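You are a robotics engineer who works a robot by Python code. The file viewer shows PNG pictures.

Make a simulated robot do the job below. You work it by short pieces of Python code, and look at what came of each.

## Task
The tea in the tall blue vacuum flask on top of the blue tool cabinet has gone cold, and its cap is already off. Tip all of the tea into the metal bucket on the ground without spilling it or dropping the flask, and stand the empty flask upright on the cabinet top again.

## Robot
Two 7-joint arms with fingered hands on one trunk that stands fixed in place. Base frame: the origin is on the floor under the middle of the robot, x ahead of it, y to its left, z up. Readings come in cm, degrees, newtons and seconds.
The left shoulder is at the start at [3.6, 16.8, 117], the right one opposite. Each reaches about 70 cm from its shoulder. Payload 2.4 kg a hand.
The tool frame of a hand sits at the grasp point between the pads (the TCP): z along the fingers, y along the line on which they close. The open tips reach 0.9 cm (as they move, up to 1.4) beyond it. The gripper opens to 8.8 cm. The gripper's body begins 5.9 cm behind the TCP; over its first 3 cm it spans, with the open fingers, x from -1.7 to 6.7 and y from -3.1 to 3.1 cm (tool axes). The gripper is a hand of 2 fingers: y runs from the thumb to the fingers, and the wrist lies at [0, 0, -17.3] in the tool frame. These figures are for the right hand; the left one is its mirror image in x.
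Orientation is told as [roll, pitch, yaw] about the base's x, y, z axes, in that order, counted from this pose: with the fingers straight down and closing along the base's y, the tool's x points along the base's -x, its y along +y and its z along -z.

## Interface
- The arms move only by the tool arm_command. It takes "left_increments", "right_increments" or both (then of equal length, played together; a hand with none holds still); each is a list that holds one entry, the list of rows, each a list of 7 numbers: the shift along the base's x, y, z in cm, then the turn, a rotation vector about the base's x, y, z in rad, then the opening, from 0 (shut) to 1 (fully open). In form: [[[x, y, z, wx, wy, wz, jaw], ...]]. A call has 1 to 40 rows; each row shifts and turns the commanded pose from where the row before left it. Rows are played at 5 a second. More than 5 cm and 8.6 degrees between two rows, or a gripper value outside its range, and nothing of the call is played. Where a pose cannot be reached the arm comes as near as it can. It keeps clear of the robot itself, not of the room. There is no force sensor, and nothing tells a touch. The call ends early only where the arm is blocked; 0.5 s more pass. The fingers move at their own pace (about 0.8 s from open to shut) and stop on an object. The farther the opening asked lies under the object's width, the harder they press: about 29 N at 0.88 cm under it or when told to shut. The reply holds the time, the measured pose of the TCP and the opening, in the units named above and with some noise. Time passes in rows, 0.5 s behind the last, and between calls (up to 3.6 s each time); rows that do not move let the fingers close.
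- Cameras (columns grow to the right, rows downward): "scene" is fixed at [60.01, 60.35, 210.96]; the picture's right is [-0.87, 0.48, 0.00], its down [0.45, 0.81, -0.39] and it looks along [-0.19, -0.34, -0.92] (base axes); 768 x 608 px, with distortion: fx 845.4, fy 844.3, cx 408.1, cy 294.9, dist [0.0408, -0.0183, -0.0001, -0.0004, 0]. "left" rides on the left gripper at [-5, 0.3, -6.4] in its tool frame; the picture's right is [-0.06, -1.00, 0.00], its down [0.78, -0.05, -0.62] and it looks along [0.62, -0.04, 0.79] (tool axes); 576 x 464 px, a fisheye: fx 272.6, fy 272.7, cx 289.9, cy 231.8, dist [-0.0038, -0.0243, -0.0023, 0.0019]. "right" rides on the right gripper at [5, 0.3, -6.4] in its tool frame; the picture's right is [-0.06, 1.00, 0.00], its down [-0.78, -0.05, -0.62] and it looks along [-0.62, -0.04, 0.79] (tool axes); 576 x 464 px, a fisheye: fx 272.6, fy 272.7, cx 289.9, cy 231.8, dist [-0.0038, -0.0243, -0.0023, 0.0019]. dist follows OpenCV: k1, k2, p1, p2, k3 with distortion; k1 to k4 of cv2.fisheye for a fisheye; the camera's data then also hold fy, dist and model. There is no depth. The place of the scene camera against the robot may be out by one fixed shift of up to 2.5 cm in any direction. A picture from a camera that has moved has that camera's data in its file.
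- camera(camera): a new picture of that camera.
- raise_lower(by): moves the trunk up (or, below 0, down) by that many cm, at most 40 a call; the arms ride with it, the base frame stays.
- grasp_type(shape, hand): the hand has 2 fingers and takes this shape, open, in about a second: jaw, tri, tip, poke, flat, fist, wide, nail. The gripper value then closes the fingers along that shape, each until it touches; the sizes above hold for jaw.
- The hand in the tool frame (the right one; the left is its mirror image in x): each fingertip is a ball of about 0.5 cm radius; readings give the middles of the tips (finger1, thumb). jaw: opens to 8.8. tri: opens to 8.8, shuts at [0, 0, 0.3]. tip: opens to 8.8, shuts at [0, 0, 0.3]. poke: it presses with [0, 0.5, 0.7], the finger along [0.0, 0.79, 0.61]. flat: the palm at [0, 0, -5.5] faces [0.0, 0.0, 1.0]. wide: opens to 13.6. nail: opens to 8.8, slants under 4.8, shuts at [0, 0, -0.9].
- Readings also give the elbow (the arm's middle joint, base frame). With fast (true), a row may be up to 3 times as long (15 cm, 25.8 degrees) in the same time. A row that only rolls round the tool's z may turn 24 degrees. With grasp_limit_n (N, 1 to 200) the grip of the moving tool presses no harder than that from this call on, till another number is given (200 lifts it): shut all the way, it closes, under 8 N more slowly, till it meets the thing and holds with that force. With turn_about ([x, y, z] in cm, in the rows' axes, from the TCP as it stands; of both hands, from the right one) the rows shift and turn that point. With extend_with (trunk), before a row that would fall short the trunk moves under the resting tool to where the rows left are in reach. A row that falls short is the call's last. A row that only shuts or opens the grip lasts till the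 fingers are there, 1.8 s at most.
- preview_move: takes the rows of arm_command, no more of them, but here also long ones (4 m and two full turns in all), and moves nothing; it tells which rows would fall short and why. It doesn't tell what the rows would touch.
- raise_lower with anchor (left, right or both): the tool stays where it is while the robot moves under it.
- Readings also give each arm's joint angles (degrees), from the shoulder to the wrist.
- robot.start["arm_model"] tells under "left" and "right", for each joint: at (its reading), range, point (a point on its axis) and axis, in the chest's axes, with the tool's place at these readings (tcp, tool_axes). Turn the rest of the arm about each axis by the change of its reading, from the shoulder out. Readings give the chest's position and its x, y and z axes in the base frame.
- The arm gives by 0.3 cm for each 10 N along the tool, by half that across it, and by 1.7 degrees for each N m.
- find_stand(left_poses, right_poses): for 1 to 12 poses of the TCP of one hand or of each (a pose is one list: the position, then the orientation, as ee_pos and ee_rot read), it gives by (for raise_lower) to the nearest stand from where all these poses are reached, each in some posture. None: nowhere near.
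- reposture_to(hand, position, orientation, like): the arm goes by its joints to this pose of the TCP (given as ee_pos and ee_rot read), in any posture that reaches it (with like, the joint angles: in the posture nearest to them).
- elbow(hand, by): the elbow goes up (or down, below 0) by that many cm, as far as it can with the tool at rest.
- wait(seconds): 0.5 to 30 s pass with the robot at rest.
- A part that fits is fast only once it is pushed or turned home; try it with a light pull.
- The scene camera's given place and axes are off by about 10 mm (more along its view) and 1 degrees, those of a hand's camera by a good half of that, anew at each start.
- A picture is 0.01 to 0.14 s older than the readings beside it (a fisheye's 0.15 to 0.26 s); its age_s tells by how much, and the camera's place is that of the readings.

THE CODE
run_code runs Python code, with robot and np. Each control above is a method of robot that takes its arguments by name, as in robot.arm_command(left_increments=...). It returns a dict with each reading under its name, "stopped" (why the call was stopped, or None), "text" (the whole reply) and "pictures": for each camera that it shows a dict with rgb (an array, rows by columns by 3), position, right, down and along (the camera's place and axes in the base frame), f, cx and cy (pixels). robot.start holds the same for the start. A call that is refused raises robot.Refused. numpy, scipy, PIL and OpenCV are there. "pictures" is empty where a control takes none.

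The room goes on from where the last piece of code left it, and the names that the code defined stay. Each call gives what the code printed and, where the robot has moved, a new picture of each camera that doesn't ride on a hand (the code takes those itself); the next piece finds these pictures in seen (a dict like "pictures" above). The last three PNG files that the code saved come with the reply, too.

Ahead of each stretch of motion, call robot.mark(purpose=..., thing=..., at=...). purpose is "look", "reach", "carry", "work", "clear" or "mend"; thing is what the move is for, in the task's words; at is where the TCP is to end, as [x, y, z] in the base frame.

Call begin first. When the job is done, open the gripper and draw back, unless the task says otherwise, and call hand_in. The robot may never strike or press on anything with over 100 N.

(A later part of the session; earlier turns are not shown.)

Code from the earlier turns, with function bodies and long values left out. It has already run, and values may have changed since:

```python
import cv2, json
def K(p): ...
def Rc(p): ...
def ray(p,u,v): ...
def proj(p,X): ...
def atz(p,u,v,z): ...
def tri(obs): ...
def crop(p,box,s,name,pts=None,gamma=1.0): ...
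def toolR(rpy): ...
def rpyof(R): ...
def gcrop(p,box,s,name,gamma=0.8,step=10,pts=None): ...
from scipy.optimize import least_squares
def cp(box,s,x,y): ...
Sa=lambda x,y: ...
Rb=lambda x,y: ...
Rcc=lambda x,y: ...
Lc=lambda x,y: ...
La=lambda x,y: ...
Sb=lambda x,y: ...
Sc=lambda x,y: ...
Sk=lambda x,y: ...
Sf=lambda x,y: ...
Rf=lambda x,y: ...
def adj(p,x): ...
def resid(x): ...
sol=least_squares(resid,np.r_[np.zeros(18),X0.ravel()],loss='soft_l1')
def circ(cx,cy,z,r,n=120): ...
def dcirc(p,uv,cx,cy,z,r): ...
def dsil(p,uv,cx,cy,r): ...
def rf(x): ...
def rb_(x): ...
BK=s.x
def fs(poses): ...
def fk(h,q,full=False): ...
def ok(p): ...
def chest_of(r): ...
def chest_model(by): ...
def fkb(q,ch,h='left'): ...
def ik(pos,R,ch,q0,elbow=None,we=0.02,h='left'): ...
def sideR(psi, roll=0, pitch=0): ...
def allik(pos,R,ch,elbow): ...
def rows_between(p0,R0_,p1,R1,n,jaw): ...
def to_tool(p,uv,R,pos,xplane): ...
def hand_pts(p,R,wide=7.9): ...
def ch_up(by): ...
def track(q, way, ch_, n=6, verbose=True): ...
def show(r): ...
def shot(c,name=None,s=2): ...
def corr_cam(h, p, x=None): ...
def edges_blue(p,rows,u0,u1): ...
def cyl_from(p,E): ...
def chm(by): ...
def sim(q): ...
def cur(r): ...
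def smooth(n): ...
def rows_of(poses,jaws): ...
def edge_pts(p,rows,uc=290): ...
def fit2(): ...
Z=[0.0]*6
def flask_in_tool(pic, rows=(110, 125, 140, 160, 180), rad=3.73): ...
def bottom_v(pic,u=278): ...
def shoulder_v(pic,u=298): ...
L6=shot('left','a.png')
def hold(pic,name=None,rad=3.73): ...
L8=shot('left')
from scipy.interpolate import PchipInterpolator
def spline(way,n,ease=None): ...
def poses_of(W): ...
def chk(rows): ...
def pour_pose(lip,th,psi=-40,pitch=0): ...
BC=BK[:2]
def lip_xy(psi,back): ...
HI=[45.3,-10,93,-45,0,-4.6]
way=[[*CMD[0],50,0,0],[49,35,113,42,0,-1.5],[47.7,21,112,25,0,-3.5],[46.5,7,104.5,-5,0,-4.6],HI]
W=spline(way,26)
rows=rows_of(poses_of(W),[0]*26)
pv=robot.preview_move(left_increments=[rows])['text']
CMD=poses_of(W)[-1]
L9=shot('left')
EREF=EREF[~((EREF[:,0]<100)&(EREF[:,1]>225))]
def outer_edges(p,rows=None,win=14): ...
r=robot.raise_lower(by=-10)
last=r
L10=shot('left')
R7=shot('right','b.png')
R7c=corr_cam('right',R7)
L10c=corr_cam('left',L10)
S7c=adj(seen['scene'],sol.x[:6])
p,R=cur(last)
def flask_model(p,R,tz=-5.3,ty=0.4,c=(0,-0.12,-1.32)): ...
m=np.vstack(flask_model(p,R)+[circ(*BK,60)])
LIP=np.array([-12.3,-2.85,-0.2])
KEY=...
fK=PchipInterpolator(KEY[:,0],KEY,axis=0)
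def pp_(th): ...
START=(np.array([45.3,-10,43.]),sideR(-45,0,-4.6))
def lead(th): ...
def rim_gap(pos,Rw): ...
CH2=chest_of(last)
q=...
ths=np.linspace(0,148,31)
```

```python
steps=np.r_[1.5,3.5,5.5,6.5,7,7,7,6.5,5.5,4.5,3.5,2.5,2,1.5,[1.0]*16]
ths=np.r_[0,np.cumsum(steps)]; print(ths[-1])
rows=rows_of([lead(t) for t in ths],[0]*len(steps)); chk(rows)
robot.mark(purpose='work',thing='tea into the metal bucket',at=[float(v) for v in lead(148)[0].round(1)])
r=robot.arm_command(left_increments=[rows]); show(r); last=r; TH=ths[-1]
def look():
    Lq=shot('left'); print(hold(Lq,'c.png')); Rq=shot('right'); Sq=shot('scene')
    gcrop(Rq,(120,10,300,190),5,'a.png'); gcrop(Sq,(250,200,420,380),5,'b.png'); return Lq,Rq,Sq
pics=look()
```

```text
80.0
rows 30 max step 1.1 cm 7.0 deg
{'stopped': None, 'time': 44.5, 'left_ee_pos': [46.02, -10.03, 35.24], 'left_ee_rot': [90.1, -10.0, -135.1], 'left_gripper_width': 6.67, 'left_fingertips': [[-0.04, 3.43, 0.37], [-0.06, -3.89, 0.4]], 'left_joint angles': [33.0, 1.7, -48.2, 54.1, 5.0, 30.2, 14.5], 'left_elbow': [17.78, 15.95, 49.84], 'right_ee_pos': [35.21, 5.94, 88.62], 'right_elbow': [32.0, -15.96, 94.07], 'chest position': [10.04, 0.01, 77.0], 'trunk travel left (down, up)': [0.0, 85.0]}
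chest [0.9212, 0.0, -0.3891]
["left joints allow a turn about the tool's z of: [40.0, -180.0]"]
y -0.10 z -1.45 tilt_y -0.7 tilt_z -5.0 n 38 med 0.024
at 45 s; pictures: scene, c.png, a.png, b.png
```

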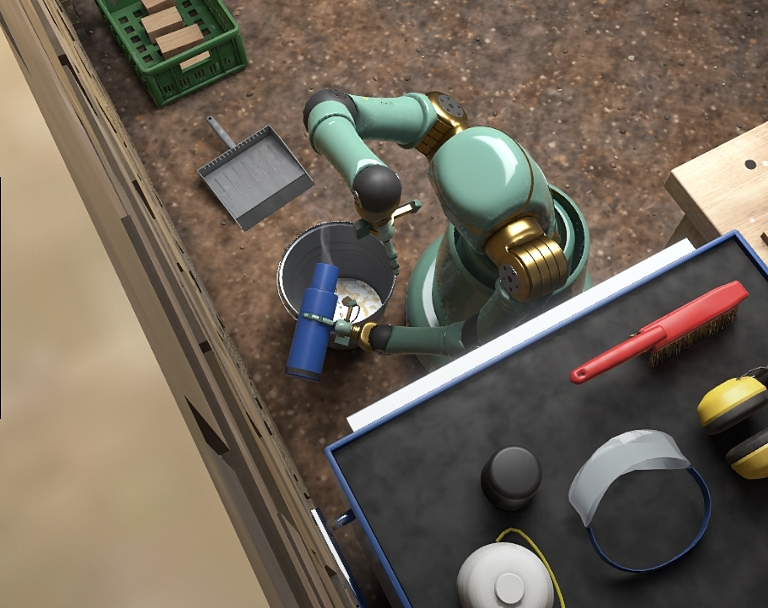

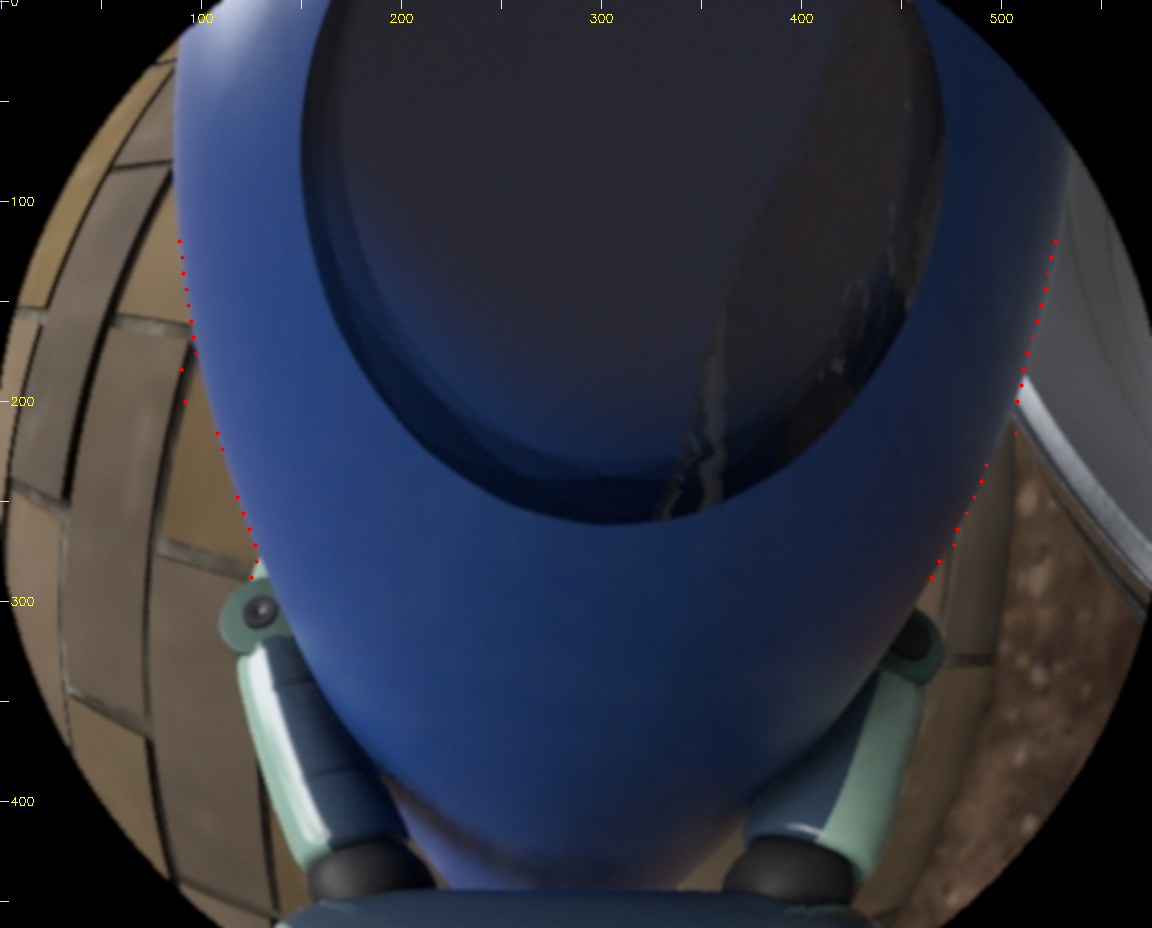

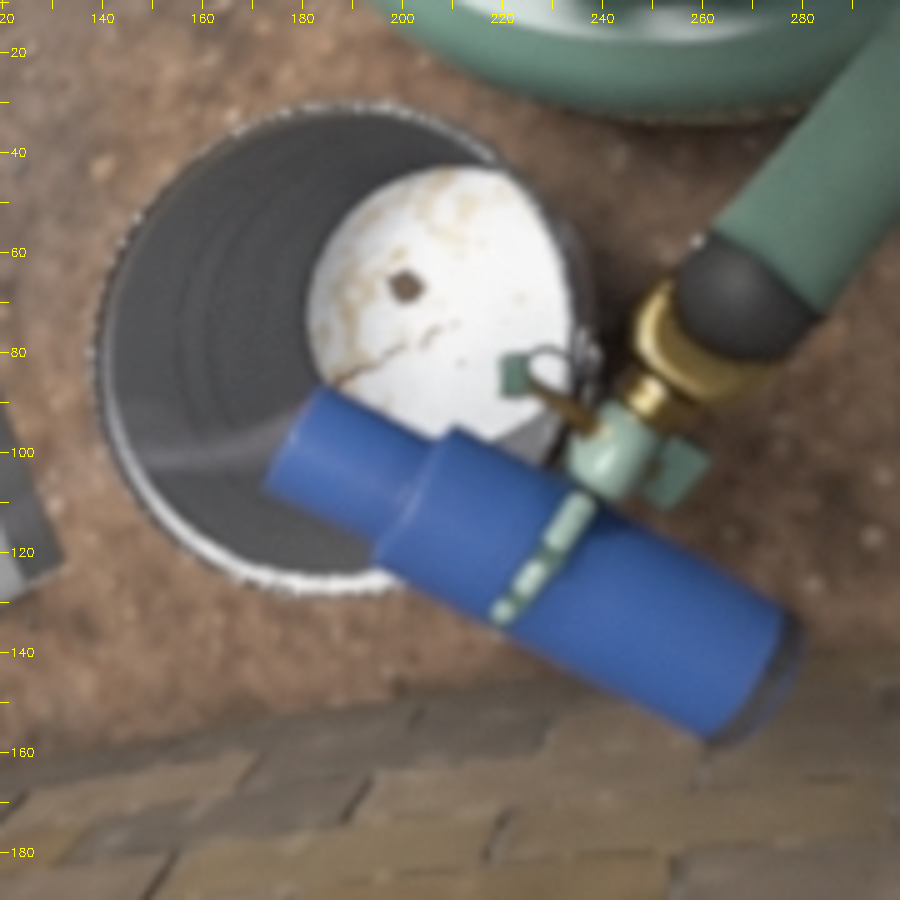

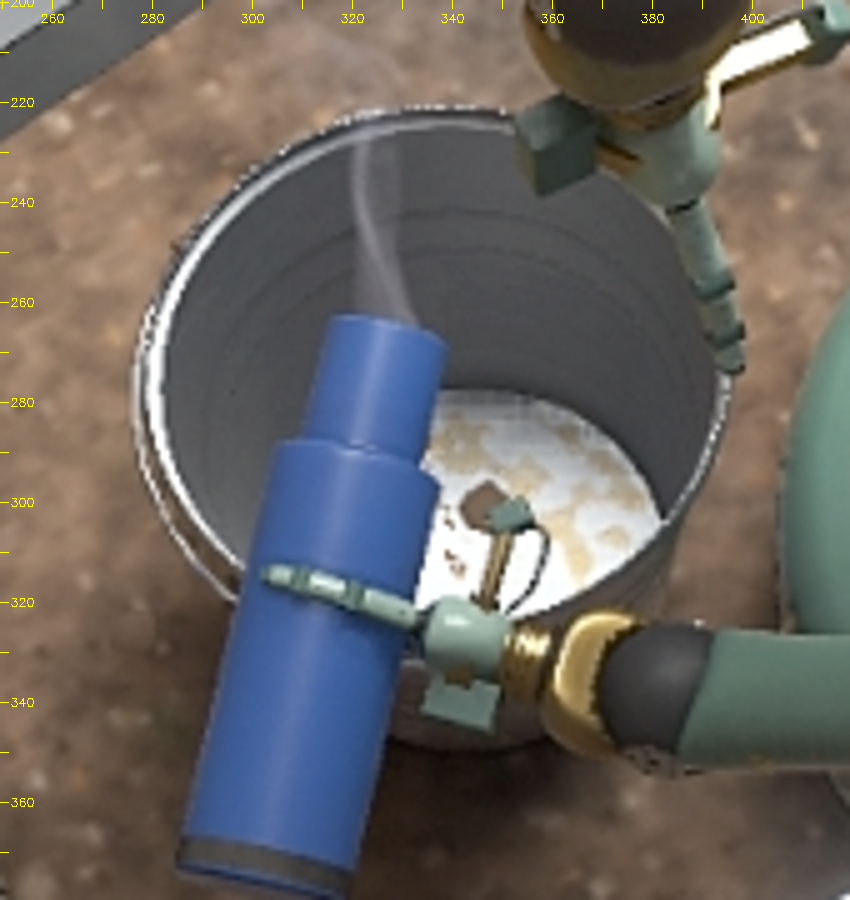

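```python
steps=np.r_[[0.7]*16,0.8,0.9,1.0,1.1,1.2,1.4,1.6,1.8,2,2,2,2]
ths=TH+np.r_[0,np.cumsum(steps)]; print(ths[-1])
rows=rows_of([lead(t) for t in ths],[0]*len(steps)); chk(rows)
r=robot.arm_command(left_increments=[rows]); show(r); last=r; TH=ths[-1]
pics=look()
```

```text
109.0
rows 28 max step 0.4 cm 2.0 deg
{'stopped': None, 'time': 54.8, 'left_ee_pos': [45.21, -11.83, 38.01], 'left_ee_rot': [89.9, 18.6, -137.5], 'left_gripper_width': 4.97, 'left_fingertips': [[-0.02, 2.71, 0.19], [-0.03, -3.9, -0.23]], 'left_joint angles': [29.4, 2.2, -45.5, 65.9, -6.3, 21.2, -6.6], 'left_elbow': [16.71, 15.79, 49.52], 'right_ee_pos': [35.2, 5.94, 88.62], 'right_elbow': [32.09, -16.06, 93.99], 'chest position': [10.0, 0.01, 77.01], 'trunk travel left (down, up)': [0.0, 85.0]}
chest [0.9214, 0.0, -0.3886]
["left joints allow a turn about the tool's z of: [10.0, -220.0]"]
y -0.09 z -1.42 tilt_y 0.2 tilt_z -3.5 n 38 med 0.001
at 55 s; pictures: scene, c.png, a.png, b.png
```

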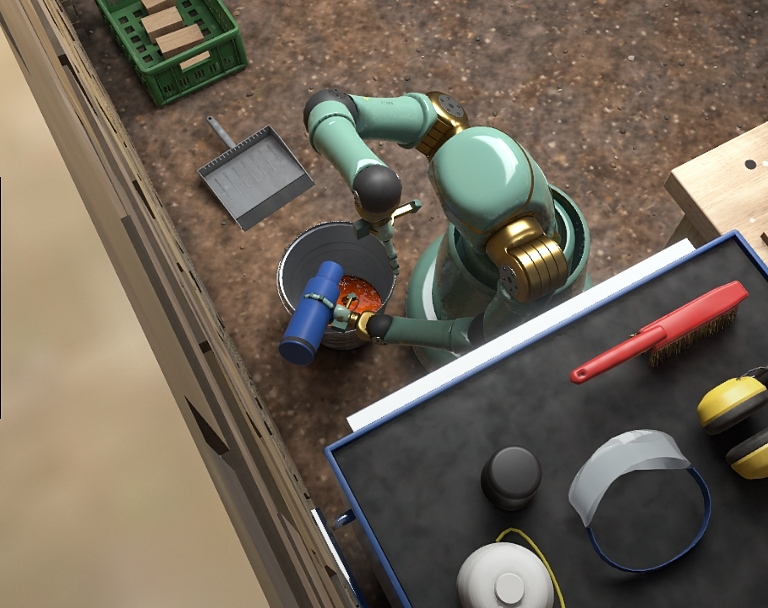

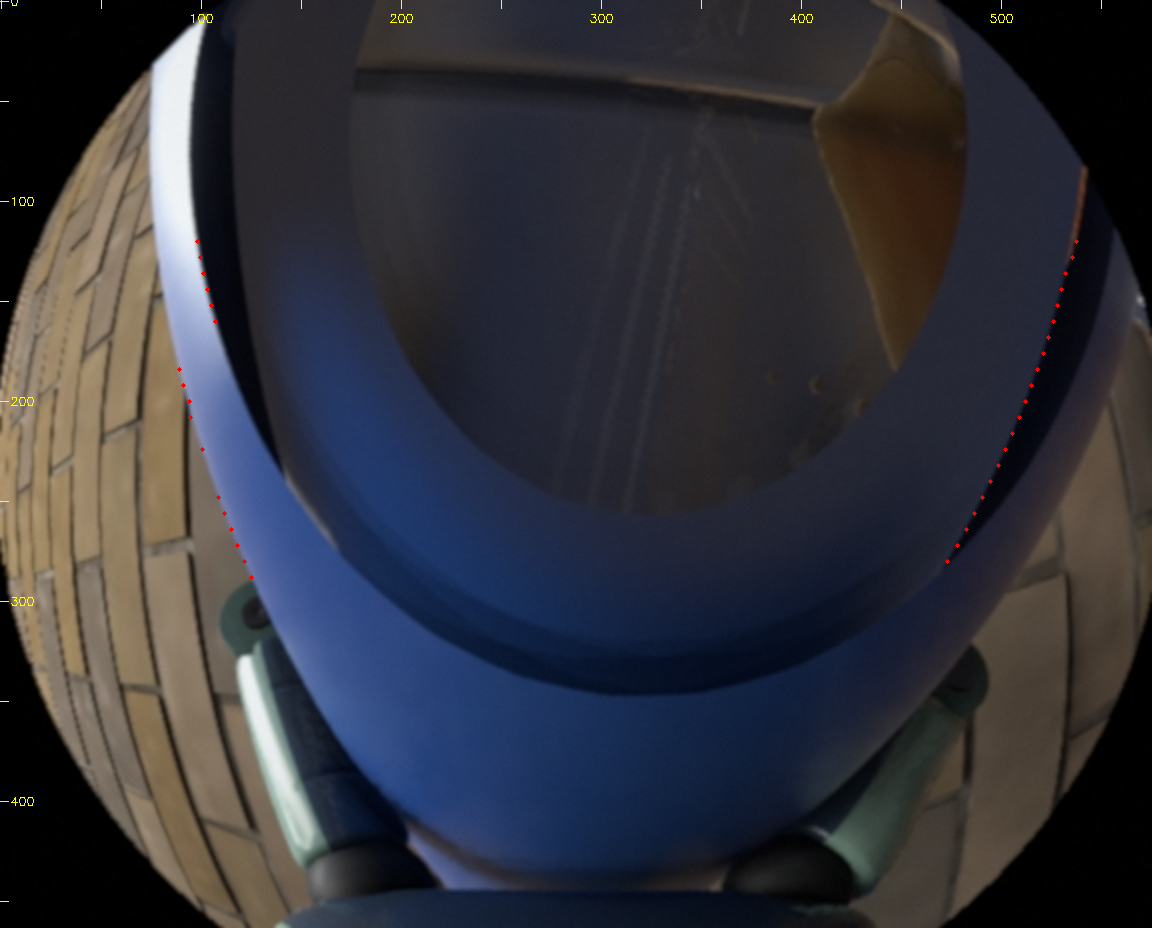

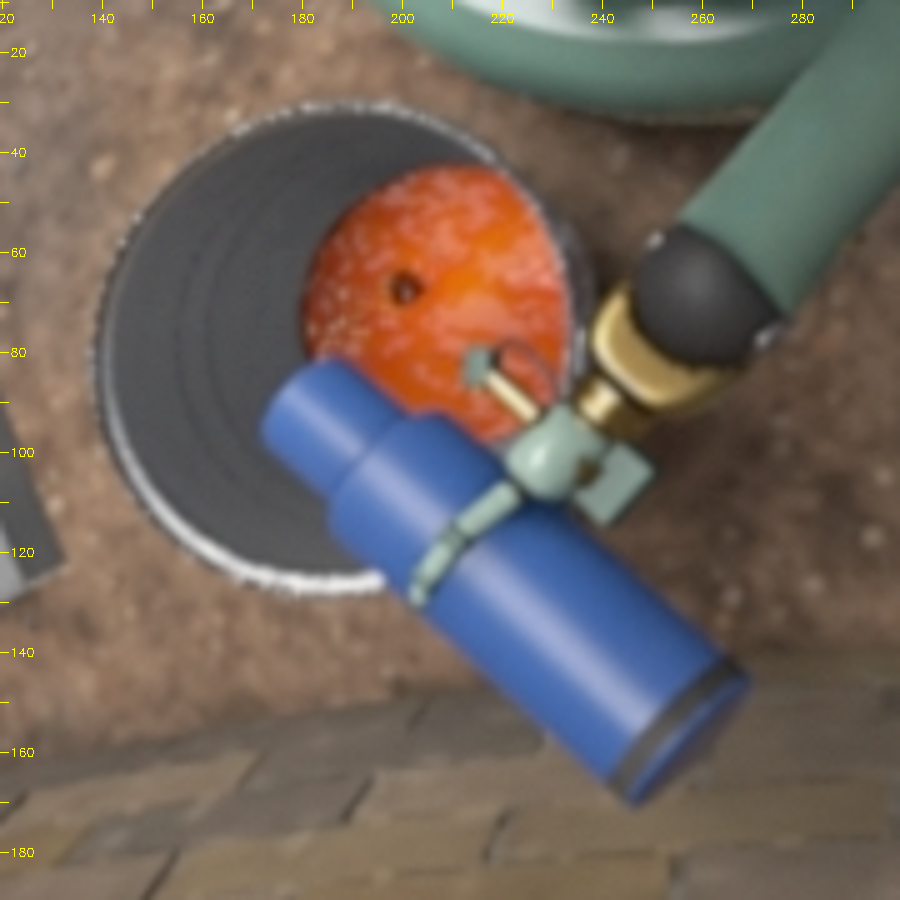

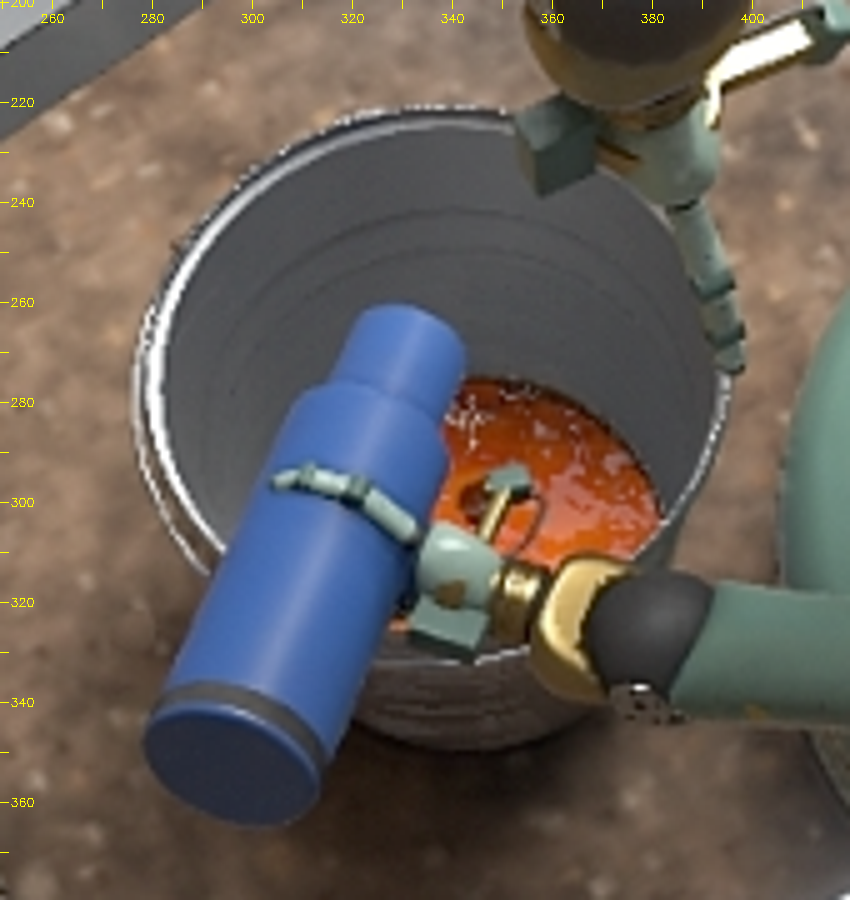

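```python
Mt=np.array([[-0.0625,-0.998,0.0016],[0.7853,-0.0482,-0.6172],[0.6159,-0.0399,0.7868]]); Ot=np.array([-5.286,0.25,-6.163])
def fit_edges(pic,E,x0=(0,-1.5,0,0),rad=3.73):
    pc=corr_cam('left',pic); Rt=Rc(pic).T@Mt; D=[Rt.T@ray(pc,u,v) for u,v in E]
    def f(x):
        a=np.array([1,x[2],x[3]]); a/=np.linalg.norm(a); c=np.array([0,x[0],x[1]])
        return [abs(np.cross(a,d)@(c-Ot))/np.linalg.norm(np.cross(a,d))-rad for d in D]
    s=least_squares(f,x0,loss='cauchy',f_scale=0.005); return s.x,np.median(np.abs(s.fun))
E=[(x/2-.5,y/2-.5) for x,y in[(150,110),(156,230),(179,369),(218,497),(251,577),(1130,330),(1106,400),(1060,505),(1010,595)]]
x,m=fit_edges(pics[0],E); print(x[:2].round(2),np.degrees(x[2:]).round(1),m)
p,R=cur(last); fm=np.vstack(flask_model(p,R,np.degrees(x[3]),np.degrees(x[2]),(0,x[0],x[1])))
Rq=corr_cam('right',pics[1]); Sq=adj(pics[2],sol.x[:6])
gcrop(Rq,(120,10,300,190),5,'a.png',pts=proj(Rq,fm)); gcrop(Sq,(250,200,420,380),5,'b.png',pts=proj(Sq,fm))
old=lead(TH)
KEY=np.array([[55,-45,0,41,4.5],[70,-45,0,36.5,4],[90,-45,0,33,4],[115,-49,0,31,4],[130,-54,0,30.5,3.5],[148,-60,0,30,3],[160,-64,0,29.7,2.8]],float)
fK=PchipInterpolator(KEY[:,0],KEY,axis=0); print(lead(TH)[0]-old[0])
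ths=TH+(158-TH)*smooth(16); rows=rows_of([lead(t) for t in ths],[0]*16); chk(rows)
print(robot.preview_move(left_increments=[rows])['text'])
q=np.array(last['left_joint angles'])
for th in(120,135,148,158):
    pos,Rw=lead(th); q,e,J=ik(pos,Rw,CH2,q); print(th,pos.round(1),'gap %.1f xmax %.1f'%rim_gap(pos,Rw),q.round(0),round(e,2),J[3].round(0),J[5].round(0))
```

```text
[-0.44 -1.8 ] [-0.1 -4. ] 0.0020264896033195257
[0. 0. 0.]
rows 16 max step 1.2 cm 5.0 deg
every row is in reach
left fingertips at the last pose, as now bent (base frame): [[36.4, -21.0, 43.3], [41.7, -17.9, 40.8]]
120 [ 44.4 -13.5  39.4] gap 8.7 xmax 53.9 [ 30.   2. -47.  68. -11.  19. -13.] 0.0 [17. 16. 50.] [33. -0. 39.]
135 [ 42.6 -16.3  41.1] gap 10.2 xmax 51.5 [ 31.   2. -51.  72. -18.  16. -20.] 0.0 [17. 16. 50.] [33. -2. 41.]
148 [ 40.4 -18.4  41.9] gap 11.4 xmax 48.2 [ 31.   2. -54.  75. -24.  14. -27.] 0.0 [17. 15. 50.] [32. -3. 42.]
158 [ 38.6 -19.8  42.2] gap 12.0 xmax 45.1 [ 31.   2. -57.  76. -29.  14. -32.] 0.0 [17. 15. 50.] [31. -4. 42.]
at 59 s; pictures: scene, a.png, b.png
```

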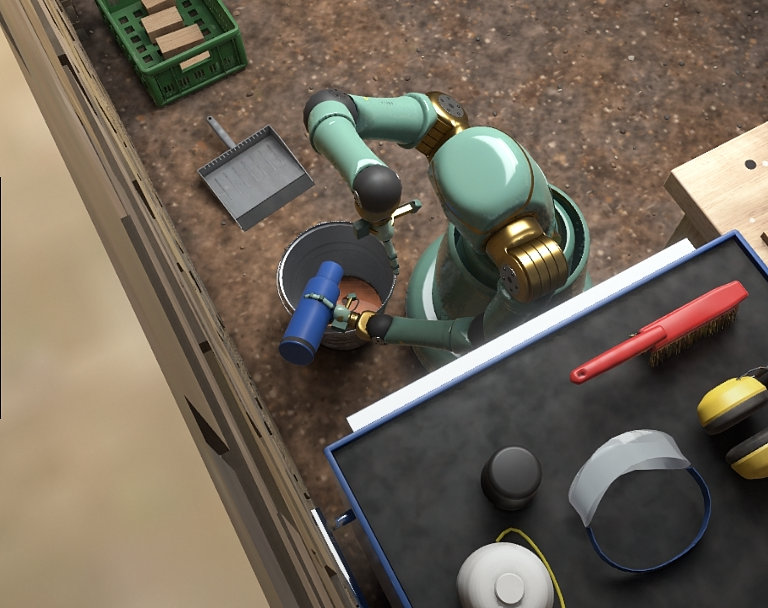

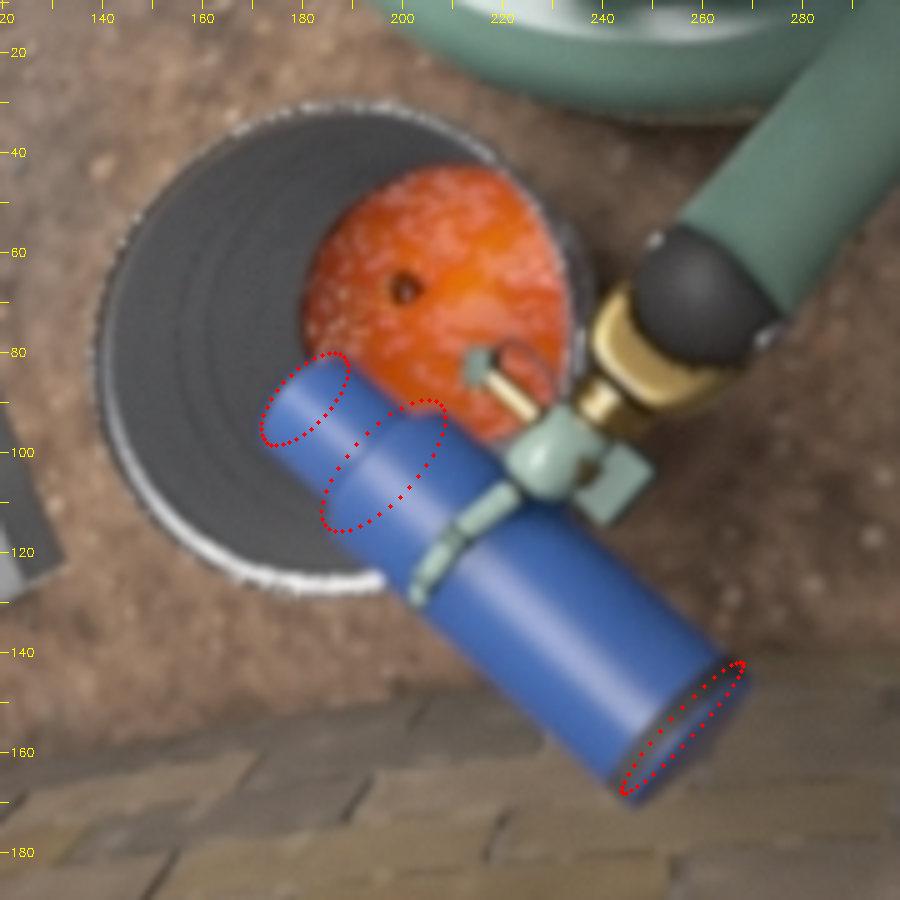

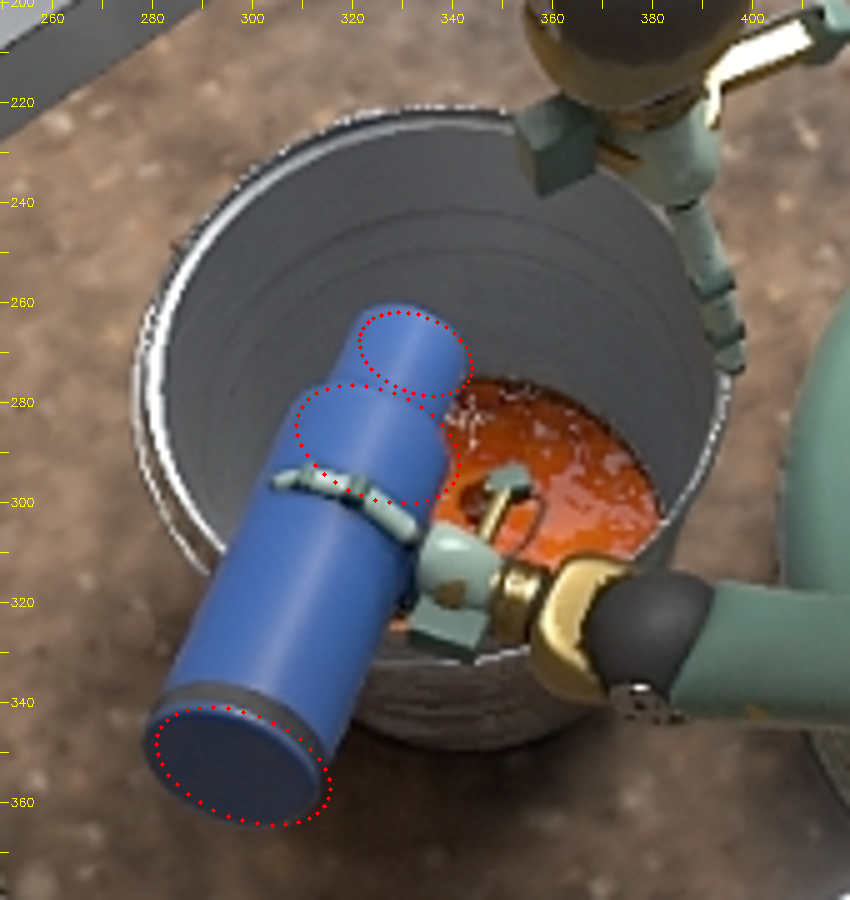

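```python
robot.mark(purpose='work',thing='tea into the metal bucket',at=[float(v) for v in lead(158)[0].round(1)])
r=robot.arm_command(left_increments=[rows+[Z+[0.0]]*7]); show(r); last=r; TH=158
Lq=shot('left','c.png'); Rq=shot('right'); Sq=shot('scene'); pics=(Lq,Rq,Sq)
gcrop(Rq,(120,10,300,190),5,'a.png'); gcrop(Sq,(250,200,420,380),5,'b.png')
```

```text
{'stopped': None, 'time': 63.8, 'left_ee_pos': [38.63, -19.7, 42.32], 'left_ee_rot': [89.2, 68.0, -153.9], 'left_gripper_width': 4.98, 'left_fingertips': [[-0.05, 2.81, 0.16], [-0.03, -3.9, -0.23]], 'left_joint angles': [30.6, 1.9, -57.4, 76.8, -29.4, 12.8, -31.5], 'left_elbow': [16.47, 15.18, 49.7], 'right_ee_pos': [35.2, 5.92, 88.62], 'right_elbow': [32.09, -16.06, 93.99], 'chest position': [9.99, 0.0, 77.01], 'trunk travel left (down, up)': [0.0, 85.0]}
chest [0.9215, 0.0, -0.3885]
["left joints allow a turn about the tool's z of: [0.0, -280.0]"]
at 64 s; pictures: scene, c.png, a.png, b.png
```

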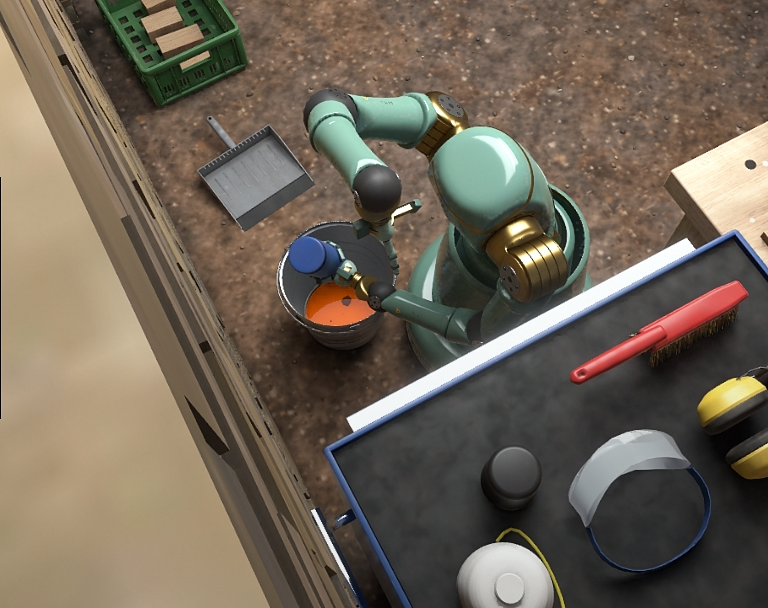

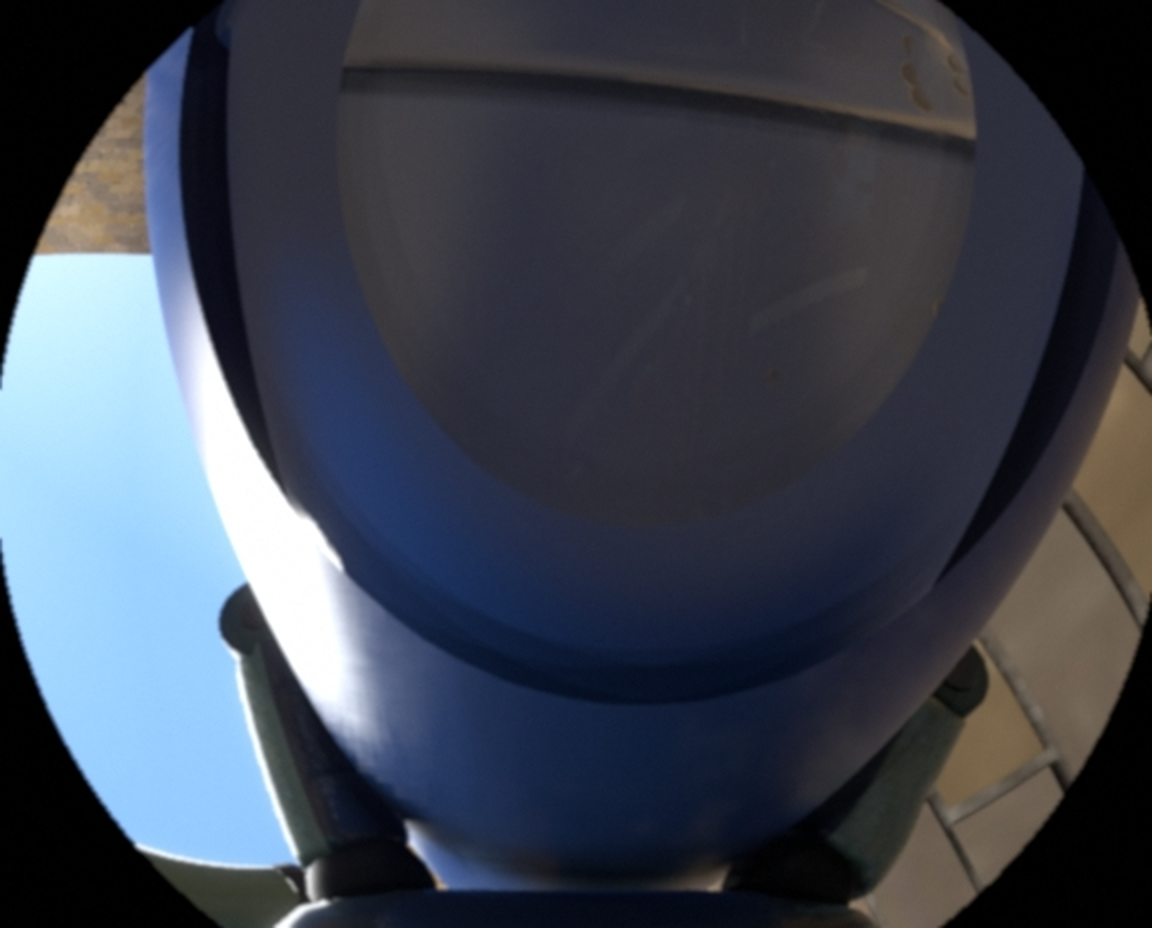

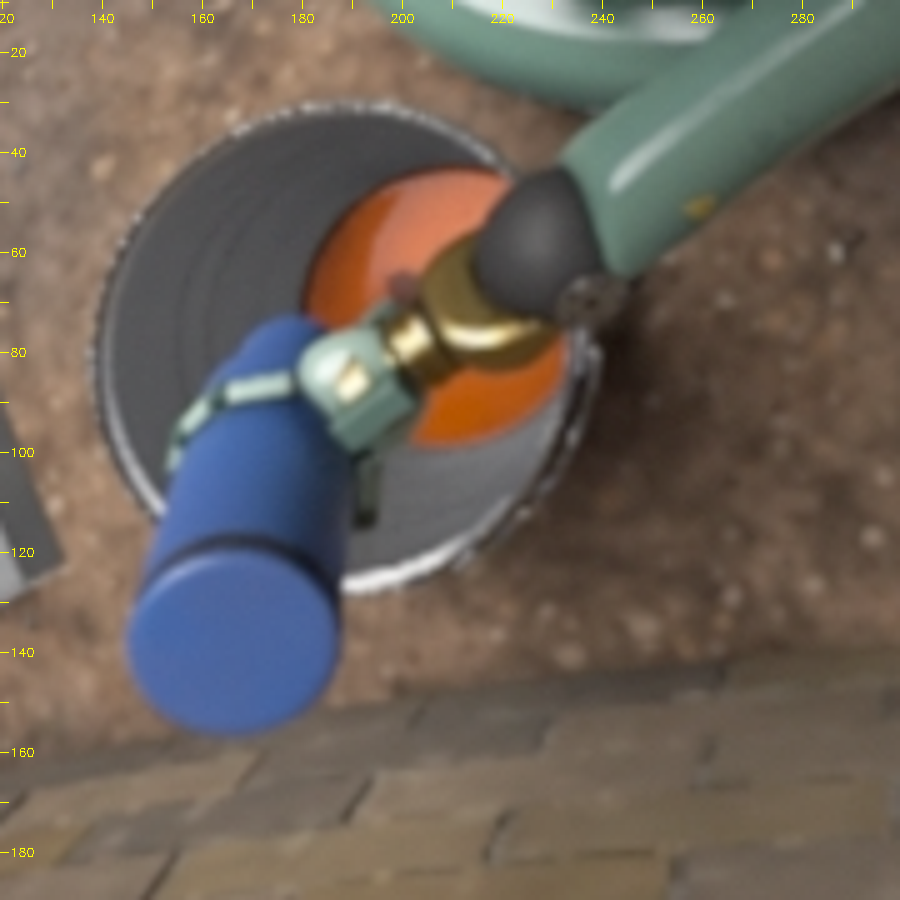

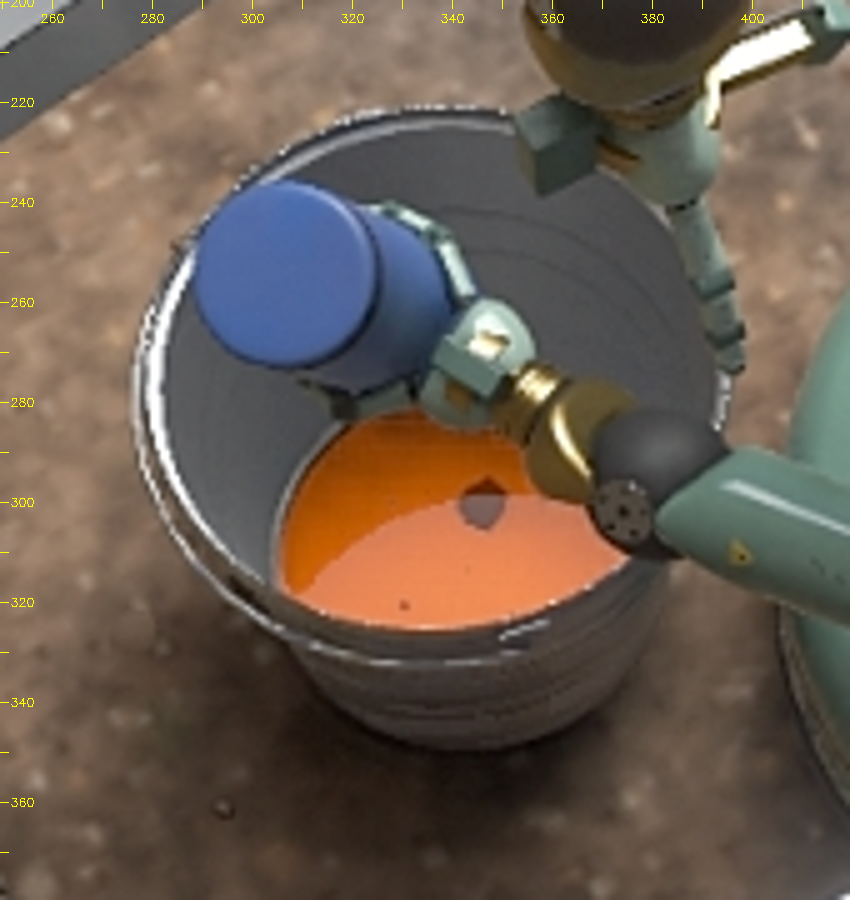

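```python
def trap(n,k=4):
    v=np.minimum(1,np.minimum(np.arange(1,n+1),np.arange(n,0,-1))/(k+0.5)); return np.r_[0,np.cumsum(v)]/v.sum()
pA=lead(158)[0]; psiA=float(fK(158)[1]); pB=np.array([45.3,-10,43.])
def back(s):
    f=1-(1-s)**2
    return pA+(pB-pA)*f, sideR(psiA+(-45-psiA)*f,158*(1-s),-4.0*s**3)
SS=trap(25); poses=[back(s) for s in SS]; rows=rows_of(poses,[0]*25); chk(rows)
assert np.allclose(poses[0][1],lead(158)[1])
q=np.array(last['left_joint angles'])
for i,(pos,Rw) in enumerate(poses):
    q,e,J=ik(pos,Rw,CH2,q)
    if i%3==1: print(round(158*(1-SS[i])),'lip off %.1f'%np.linalg.norm((pos+Rw@LIP)[:2]-BC),'gap %.1f xmax %.1f'%rim_gap(pos,Rw),q.round(0),J[3].round(0))
pv=robot.preview_move(left_increments=[rows])['text']; print(pv); assert 'every row is in reach' in pv
assert min(rim_gap(*pz)[0] for pz in poses)>4
robot.mark(purpose='carry',thing='empty blue vacuum flask',at=[45.3,-10.0,93.0])
r=robot.arm_command(left_increments=[rows]); show(r); last=r
Rq=shot('right'); gcrop(Rq,(120,10,300,190),5,'a.png')
assert r['stopped'] is None and r['left_elbow'][1]<23
r=robot.raise_lower(by=40); show(r); last=r
assert r['stopped'] is None and abs(r['left_ee_pos'][2]-83)<1.5
r=robot.raise_lower(by=10); show(r); last=r
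Lq=shot('left','c.png'); Rq=shot('right'); Sq=shot('scene'); pics=(Lq,Rq,Sq)
gcrop(Sq,(230,100,430,380),4,'b.png')
```

```text
rows 25 max step 1.0 cm 7.5 deg
156 lip off 2.7 gap 12.2 xmax 45.5 [ 30.   2. -57.  76. -29.  14. -31.] [17. 15. 50.]
142 lip off 1.6 gap 12.4 xmax 48.4 [ 30.   4. -55.  78. -22.  12. -22.] [17. 16. 50.]
120 lip off 1.2 gap 13.2 xmax 51.5 [ 29.   6. -54.  81. -11.  11. -10.] [16. 17. 50.]
97 lip off 1.2 gap 12.8 xmax 53.3 [ 29.   8. -52.  82.  -0.  10.   3.] [16. 18. 50.]
75 lip off 1.4 gap 13.0 xmax 53.8 [ 29.   9. -51.  83.  10.  11.  15.] [16. 19. 50.]
53 lip off 3.4 gap 10.9 xmax 53.2 [ 30.  10. -51.  83.  21.  12.  28.] [17. 19. 50.]
31 lip off 7.0 gap 7.2 xmax 51.6 [ 31.  11. -53.  82.  31.  14.  42.] [17. 20. 50.]
10 lip off 11.3 gap 5.1 xmax 49.2 [ 33.  13. -56.  81.  40.  18.  57.] [18. 20. 50.]
0 lip off 13.4 gap 5.4 xmax 48.1 [ 34.  13. -58.  81.  43.  20.  65.] [18. 21. 50.]
every row is in reach
left fingertips at the last pose, as now bent (base frame): [[47.4, -8.1, 43.1], [42.4, -12.5, 43.1]]
{'stopped': None, 'time': 69.1, 'left_ee_pos': [45.29, -9.92, 43.26], 'left_ee_rot': [-177.7, -86.2, 132.5], 'left_gripper_width': 4.98, 'left_fingertips': [[-0.05, 2.81, 0.16], [-0.03, -3.9, -0.23]], 'left_joint angles': [33.9, 13.7, -58.1, 82.1, 43.8, 18.9, 64.1], 'left_elbow': [18.25, 20.92, 49.99], 'right_ee_pos': [35.2, 5.96, 88.62], 'right_elbow': [32.11, -16.03, 94.04], 'chest position': [10.0, 0.03, 77.01], 'trunk travel left (down, up)': [0.0, 85.0]}
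chest [0.9214, -0.0001, -0.3886]
["left joints allow a turn about the tool's z of: [140.0, -120.0]"]
{'stopped': None, 'time': 74.6, 'left_ee_pos': [45.35, -9.94, 83.04], 'left_ee_rot': [-178.2, -86.0, 133.0], 'left_gripper_width': 4.98, 'left_fingertips': [[-0.05, 2.81, 0.16], [0.08, -3.78, -0.21]], 'left_joint angles': [30.6, 7.9, -63.4, 59.5, 36.4, 25.8, 83.7], 'left_elbow': [17.02, 18.12, 93.46], 'right_ee_pos': [35.47, 5.88, 128.54], 'right_elbow': [24.52, -13.87, 133.83], 'chest position': [1.94, 0.04, 117.07], 'trunk travel left (down, up)': [-40.0, 45.0]}
chest [0.9978, 0.0, -0.067]
{'stopped': None, 'time': 76.4, 'left_ee_pos': [45.35, -9.88, 92.98], 'left_ee_rot': [-177.9, -85.9, 132.8], 'left_gripper_width': 4.98, 'left_fingertips': [[-0.05, 2.81, 0.16], [0.08, -3.78, -0.21]], 'left_joint angles': [29.1, 6.4, -61.2, 56.9, 30.9, 25.8, 88.3], 'left_elbow': [16.41, 17.27, 103.51], 'right_ee_pos': [35.38, 5.89, 138.56], 'right_elbow': [23.73, -13.18, 143.82], 'chest position': [1.24, 0.01, 126.95], 'trunk travel left (down, up)': [-50.0, 35.0]}
chest [0.9994, 0.0, -0.034]
at 76 s; pictures: scene, a.png, c.png, b.png
```

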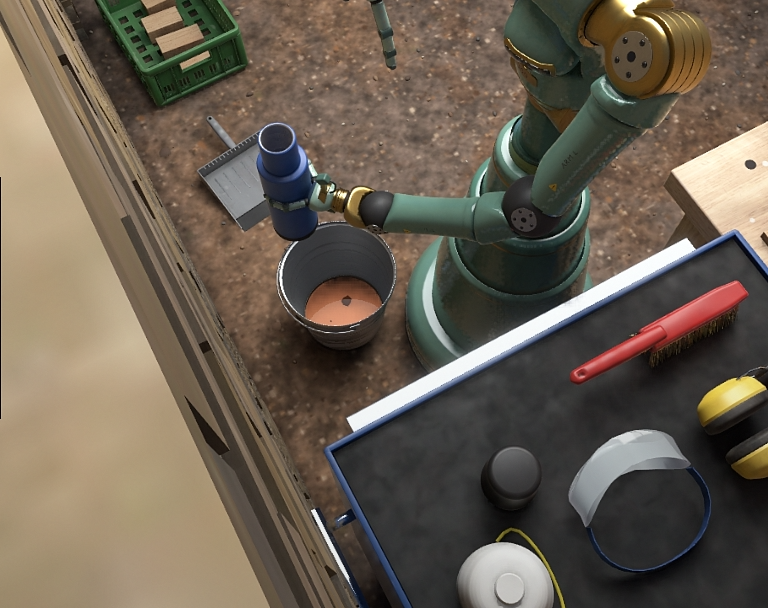

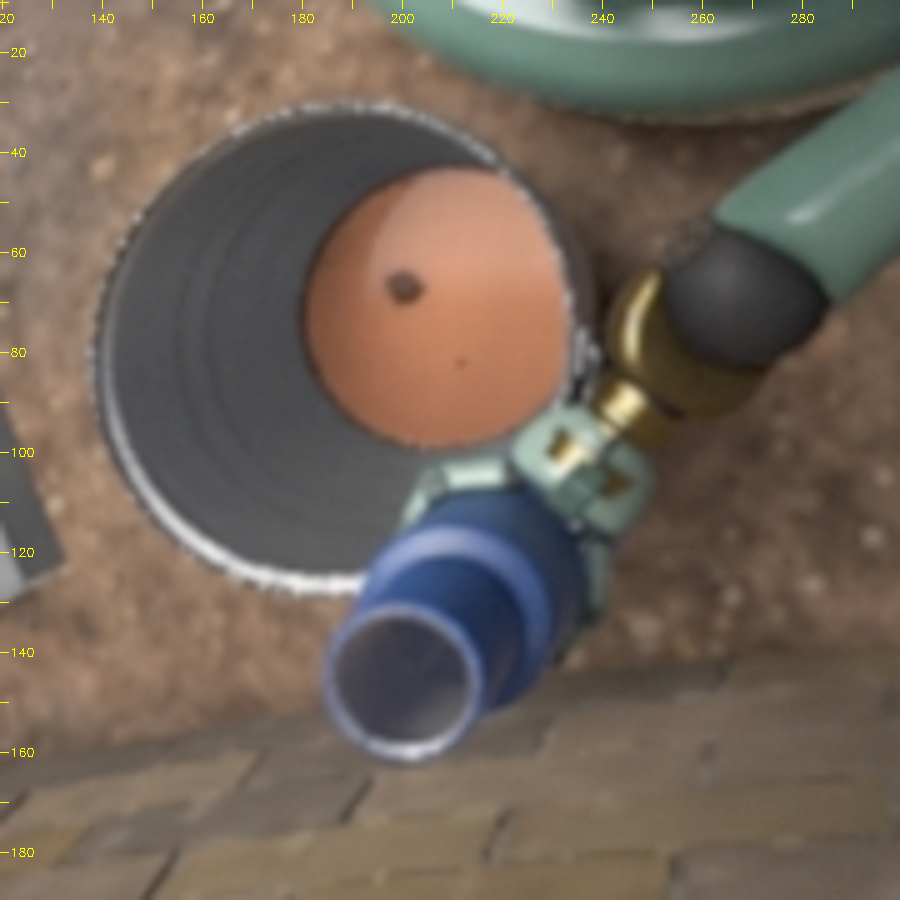

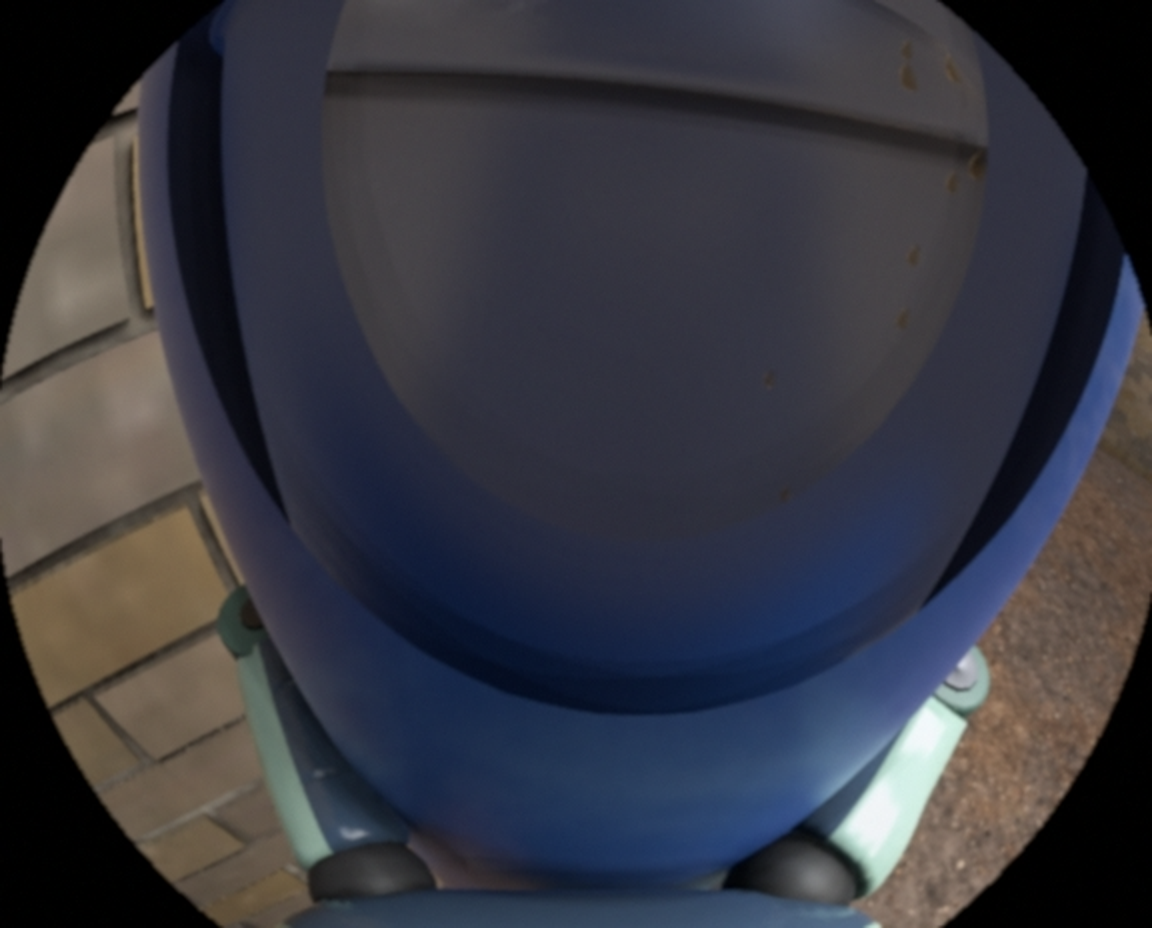

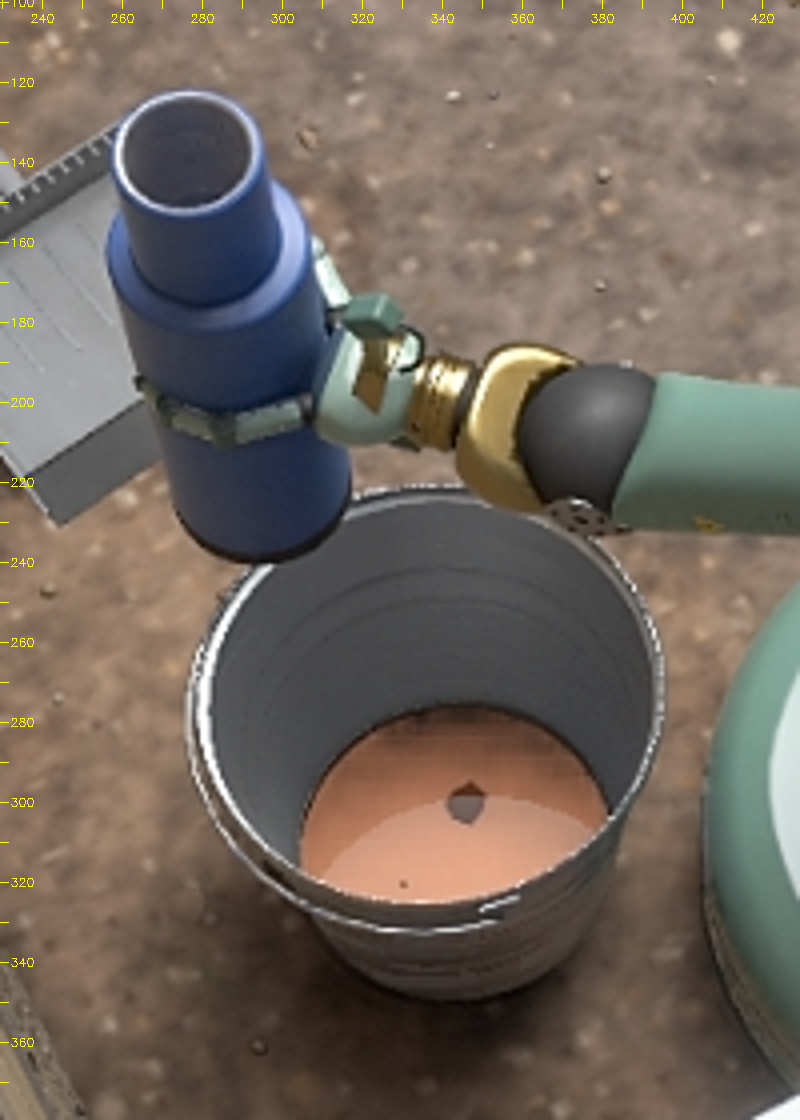

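```python
def outline_pts(x,rows):
    # predicted outline of the flask in the left picture
    pic=pics[0]; pc=corr_cam('left',pic); Rt=Rc(pic).T@Mt; a=np.array([1,x[2],x[3]]); a/=np.linalg.norm(a); c=np.array([0,x[0],x[1]])
    from scipy.optimize import brentq
    g=lambda u,v:(lambda d:abs(np.cross(a,d)@(c-Ot))/np.linalg.norm(np.cross(a,d))-3.73)(Rt.T@ray(pc,u,v))
    out=[]
    for v in rows:
        for lo,hi in((30,290),(310,574)):
            try: out.append((brentq(g,lo,hi,args=(v,)),v))
            except ValueError: pass
    return out
def refit(pic,x,win=6):
    global EREF
    for _ in range(2):
        EREF=np.array([e for e in outline_pts(x,range(100,318,6)) if e[0]<566 and not(e[0]<200 and e[1]>290)])
        E=outer_edges(pic,win=win); x,m=fit_edges(pic,E,x); win=4
    print('y %.2f z %.2f tilt_y %.1f tilt_z %.1f n %d med %.3f'%(x[0],x[1],*np.degrees(x[2:]),len(E),m)); return x,E
x,E=refit(pics[0],np.array([-0.42,-1.85,0,np.radians(-3.5)]),7); gcrop(pics[0],(0,0,576,464),2,'c.png',gamma=1,step=50,pts=E); XH=x
p,R=cur(last); fm=np.vstack(flask_model(p,R,np.degrees(x[3]),np.degrees(x[2]),(0,x[0],x[1])))
Rq=corr_cam('right',pics[1]); Sq=adj(pics[2],sol.x[:6])
gcrop(Rq,(160,70,280,190),8,'a.png',pts=proj(Rq,fm)); gcrop(Sq,(230,110,370,250),7,'b.png',pts=proj(Sq,fm))
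# lengthwise seat: the shoulder's line in the hand camera, at the grasp and now
def seat(pic,x,u=300):
    g=cv2.GaussianBlur(pic['rgb'].astype(float).sum(2),(0,0),1)[:,u-3:u+4].mean(1); v=int(np.argmin(np.diff(g[5:70])))+5.5
    pc=corr_cam('left',pic); d=(Rc(pic).T@Mt).T@ray(pc,u,v); a=np.array([1,x[2],x[3]]); a/=np.linalg.norm(a); c=np.array([0,x[0],x[1]])
    from scipy.optimize import brentq
    t=brentq(lambda t:np.linalg.norm(np.cross(Ot+t*d-c,a))-3.2,4.5,12); return v,round((Ot+t*d-c)@a,2)
print(seat(L6,[-0.11,-1.23,0,np.radians(0.3)]),seat(pics[0],XH))
```

```text
y -0.33 z -1.84 tilt_y 0.6 tilt_z -3.4 n 41 med 0.001
(20.5, np.float64(-6.26)) (39.5, np.float64(-5.86))
at 76 s; pictures: c.png, a.png, b.png
```

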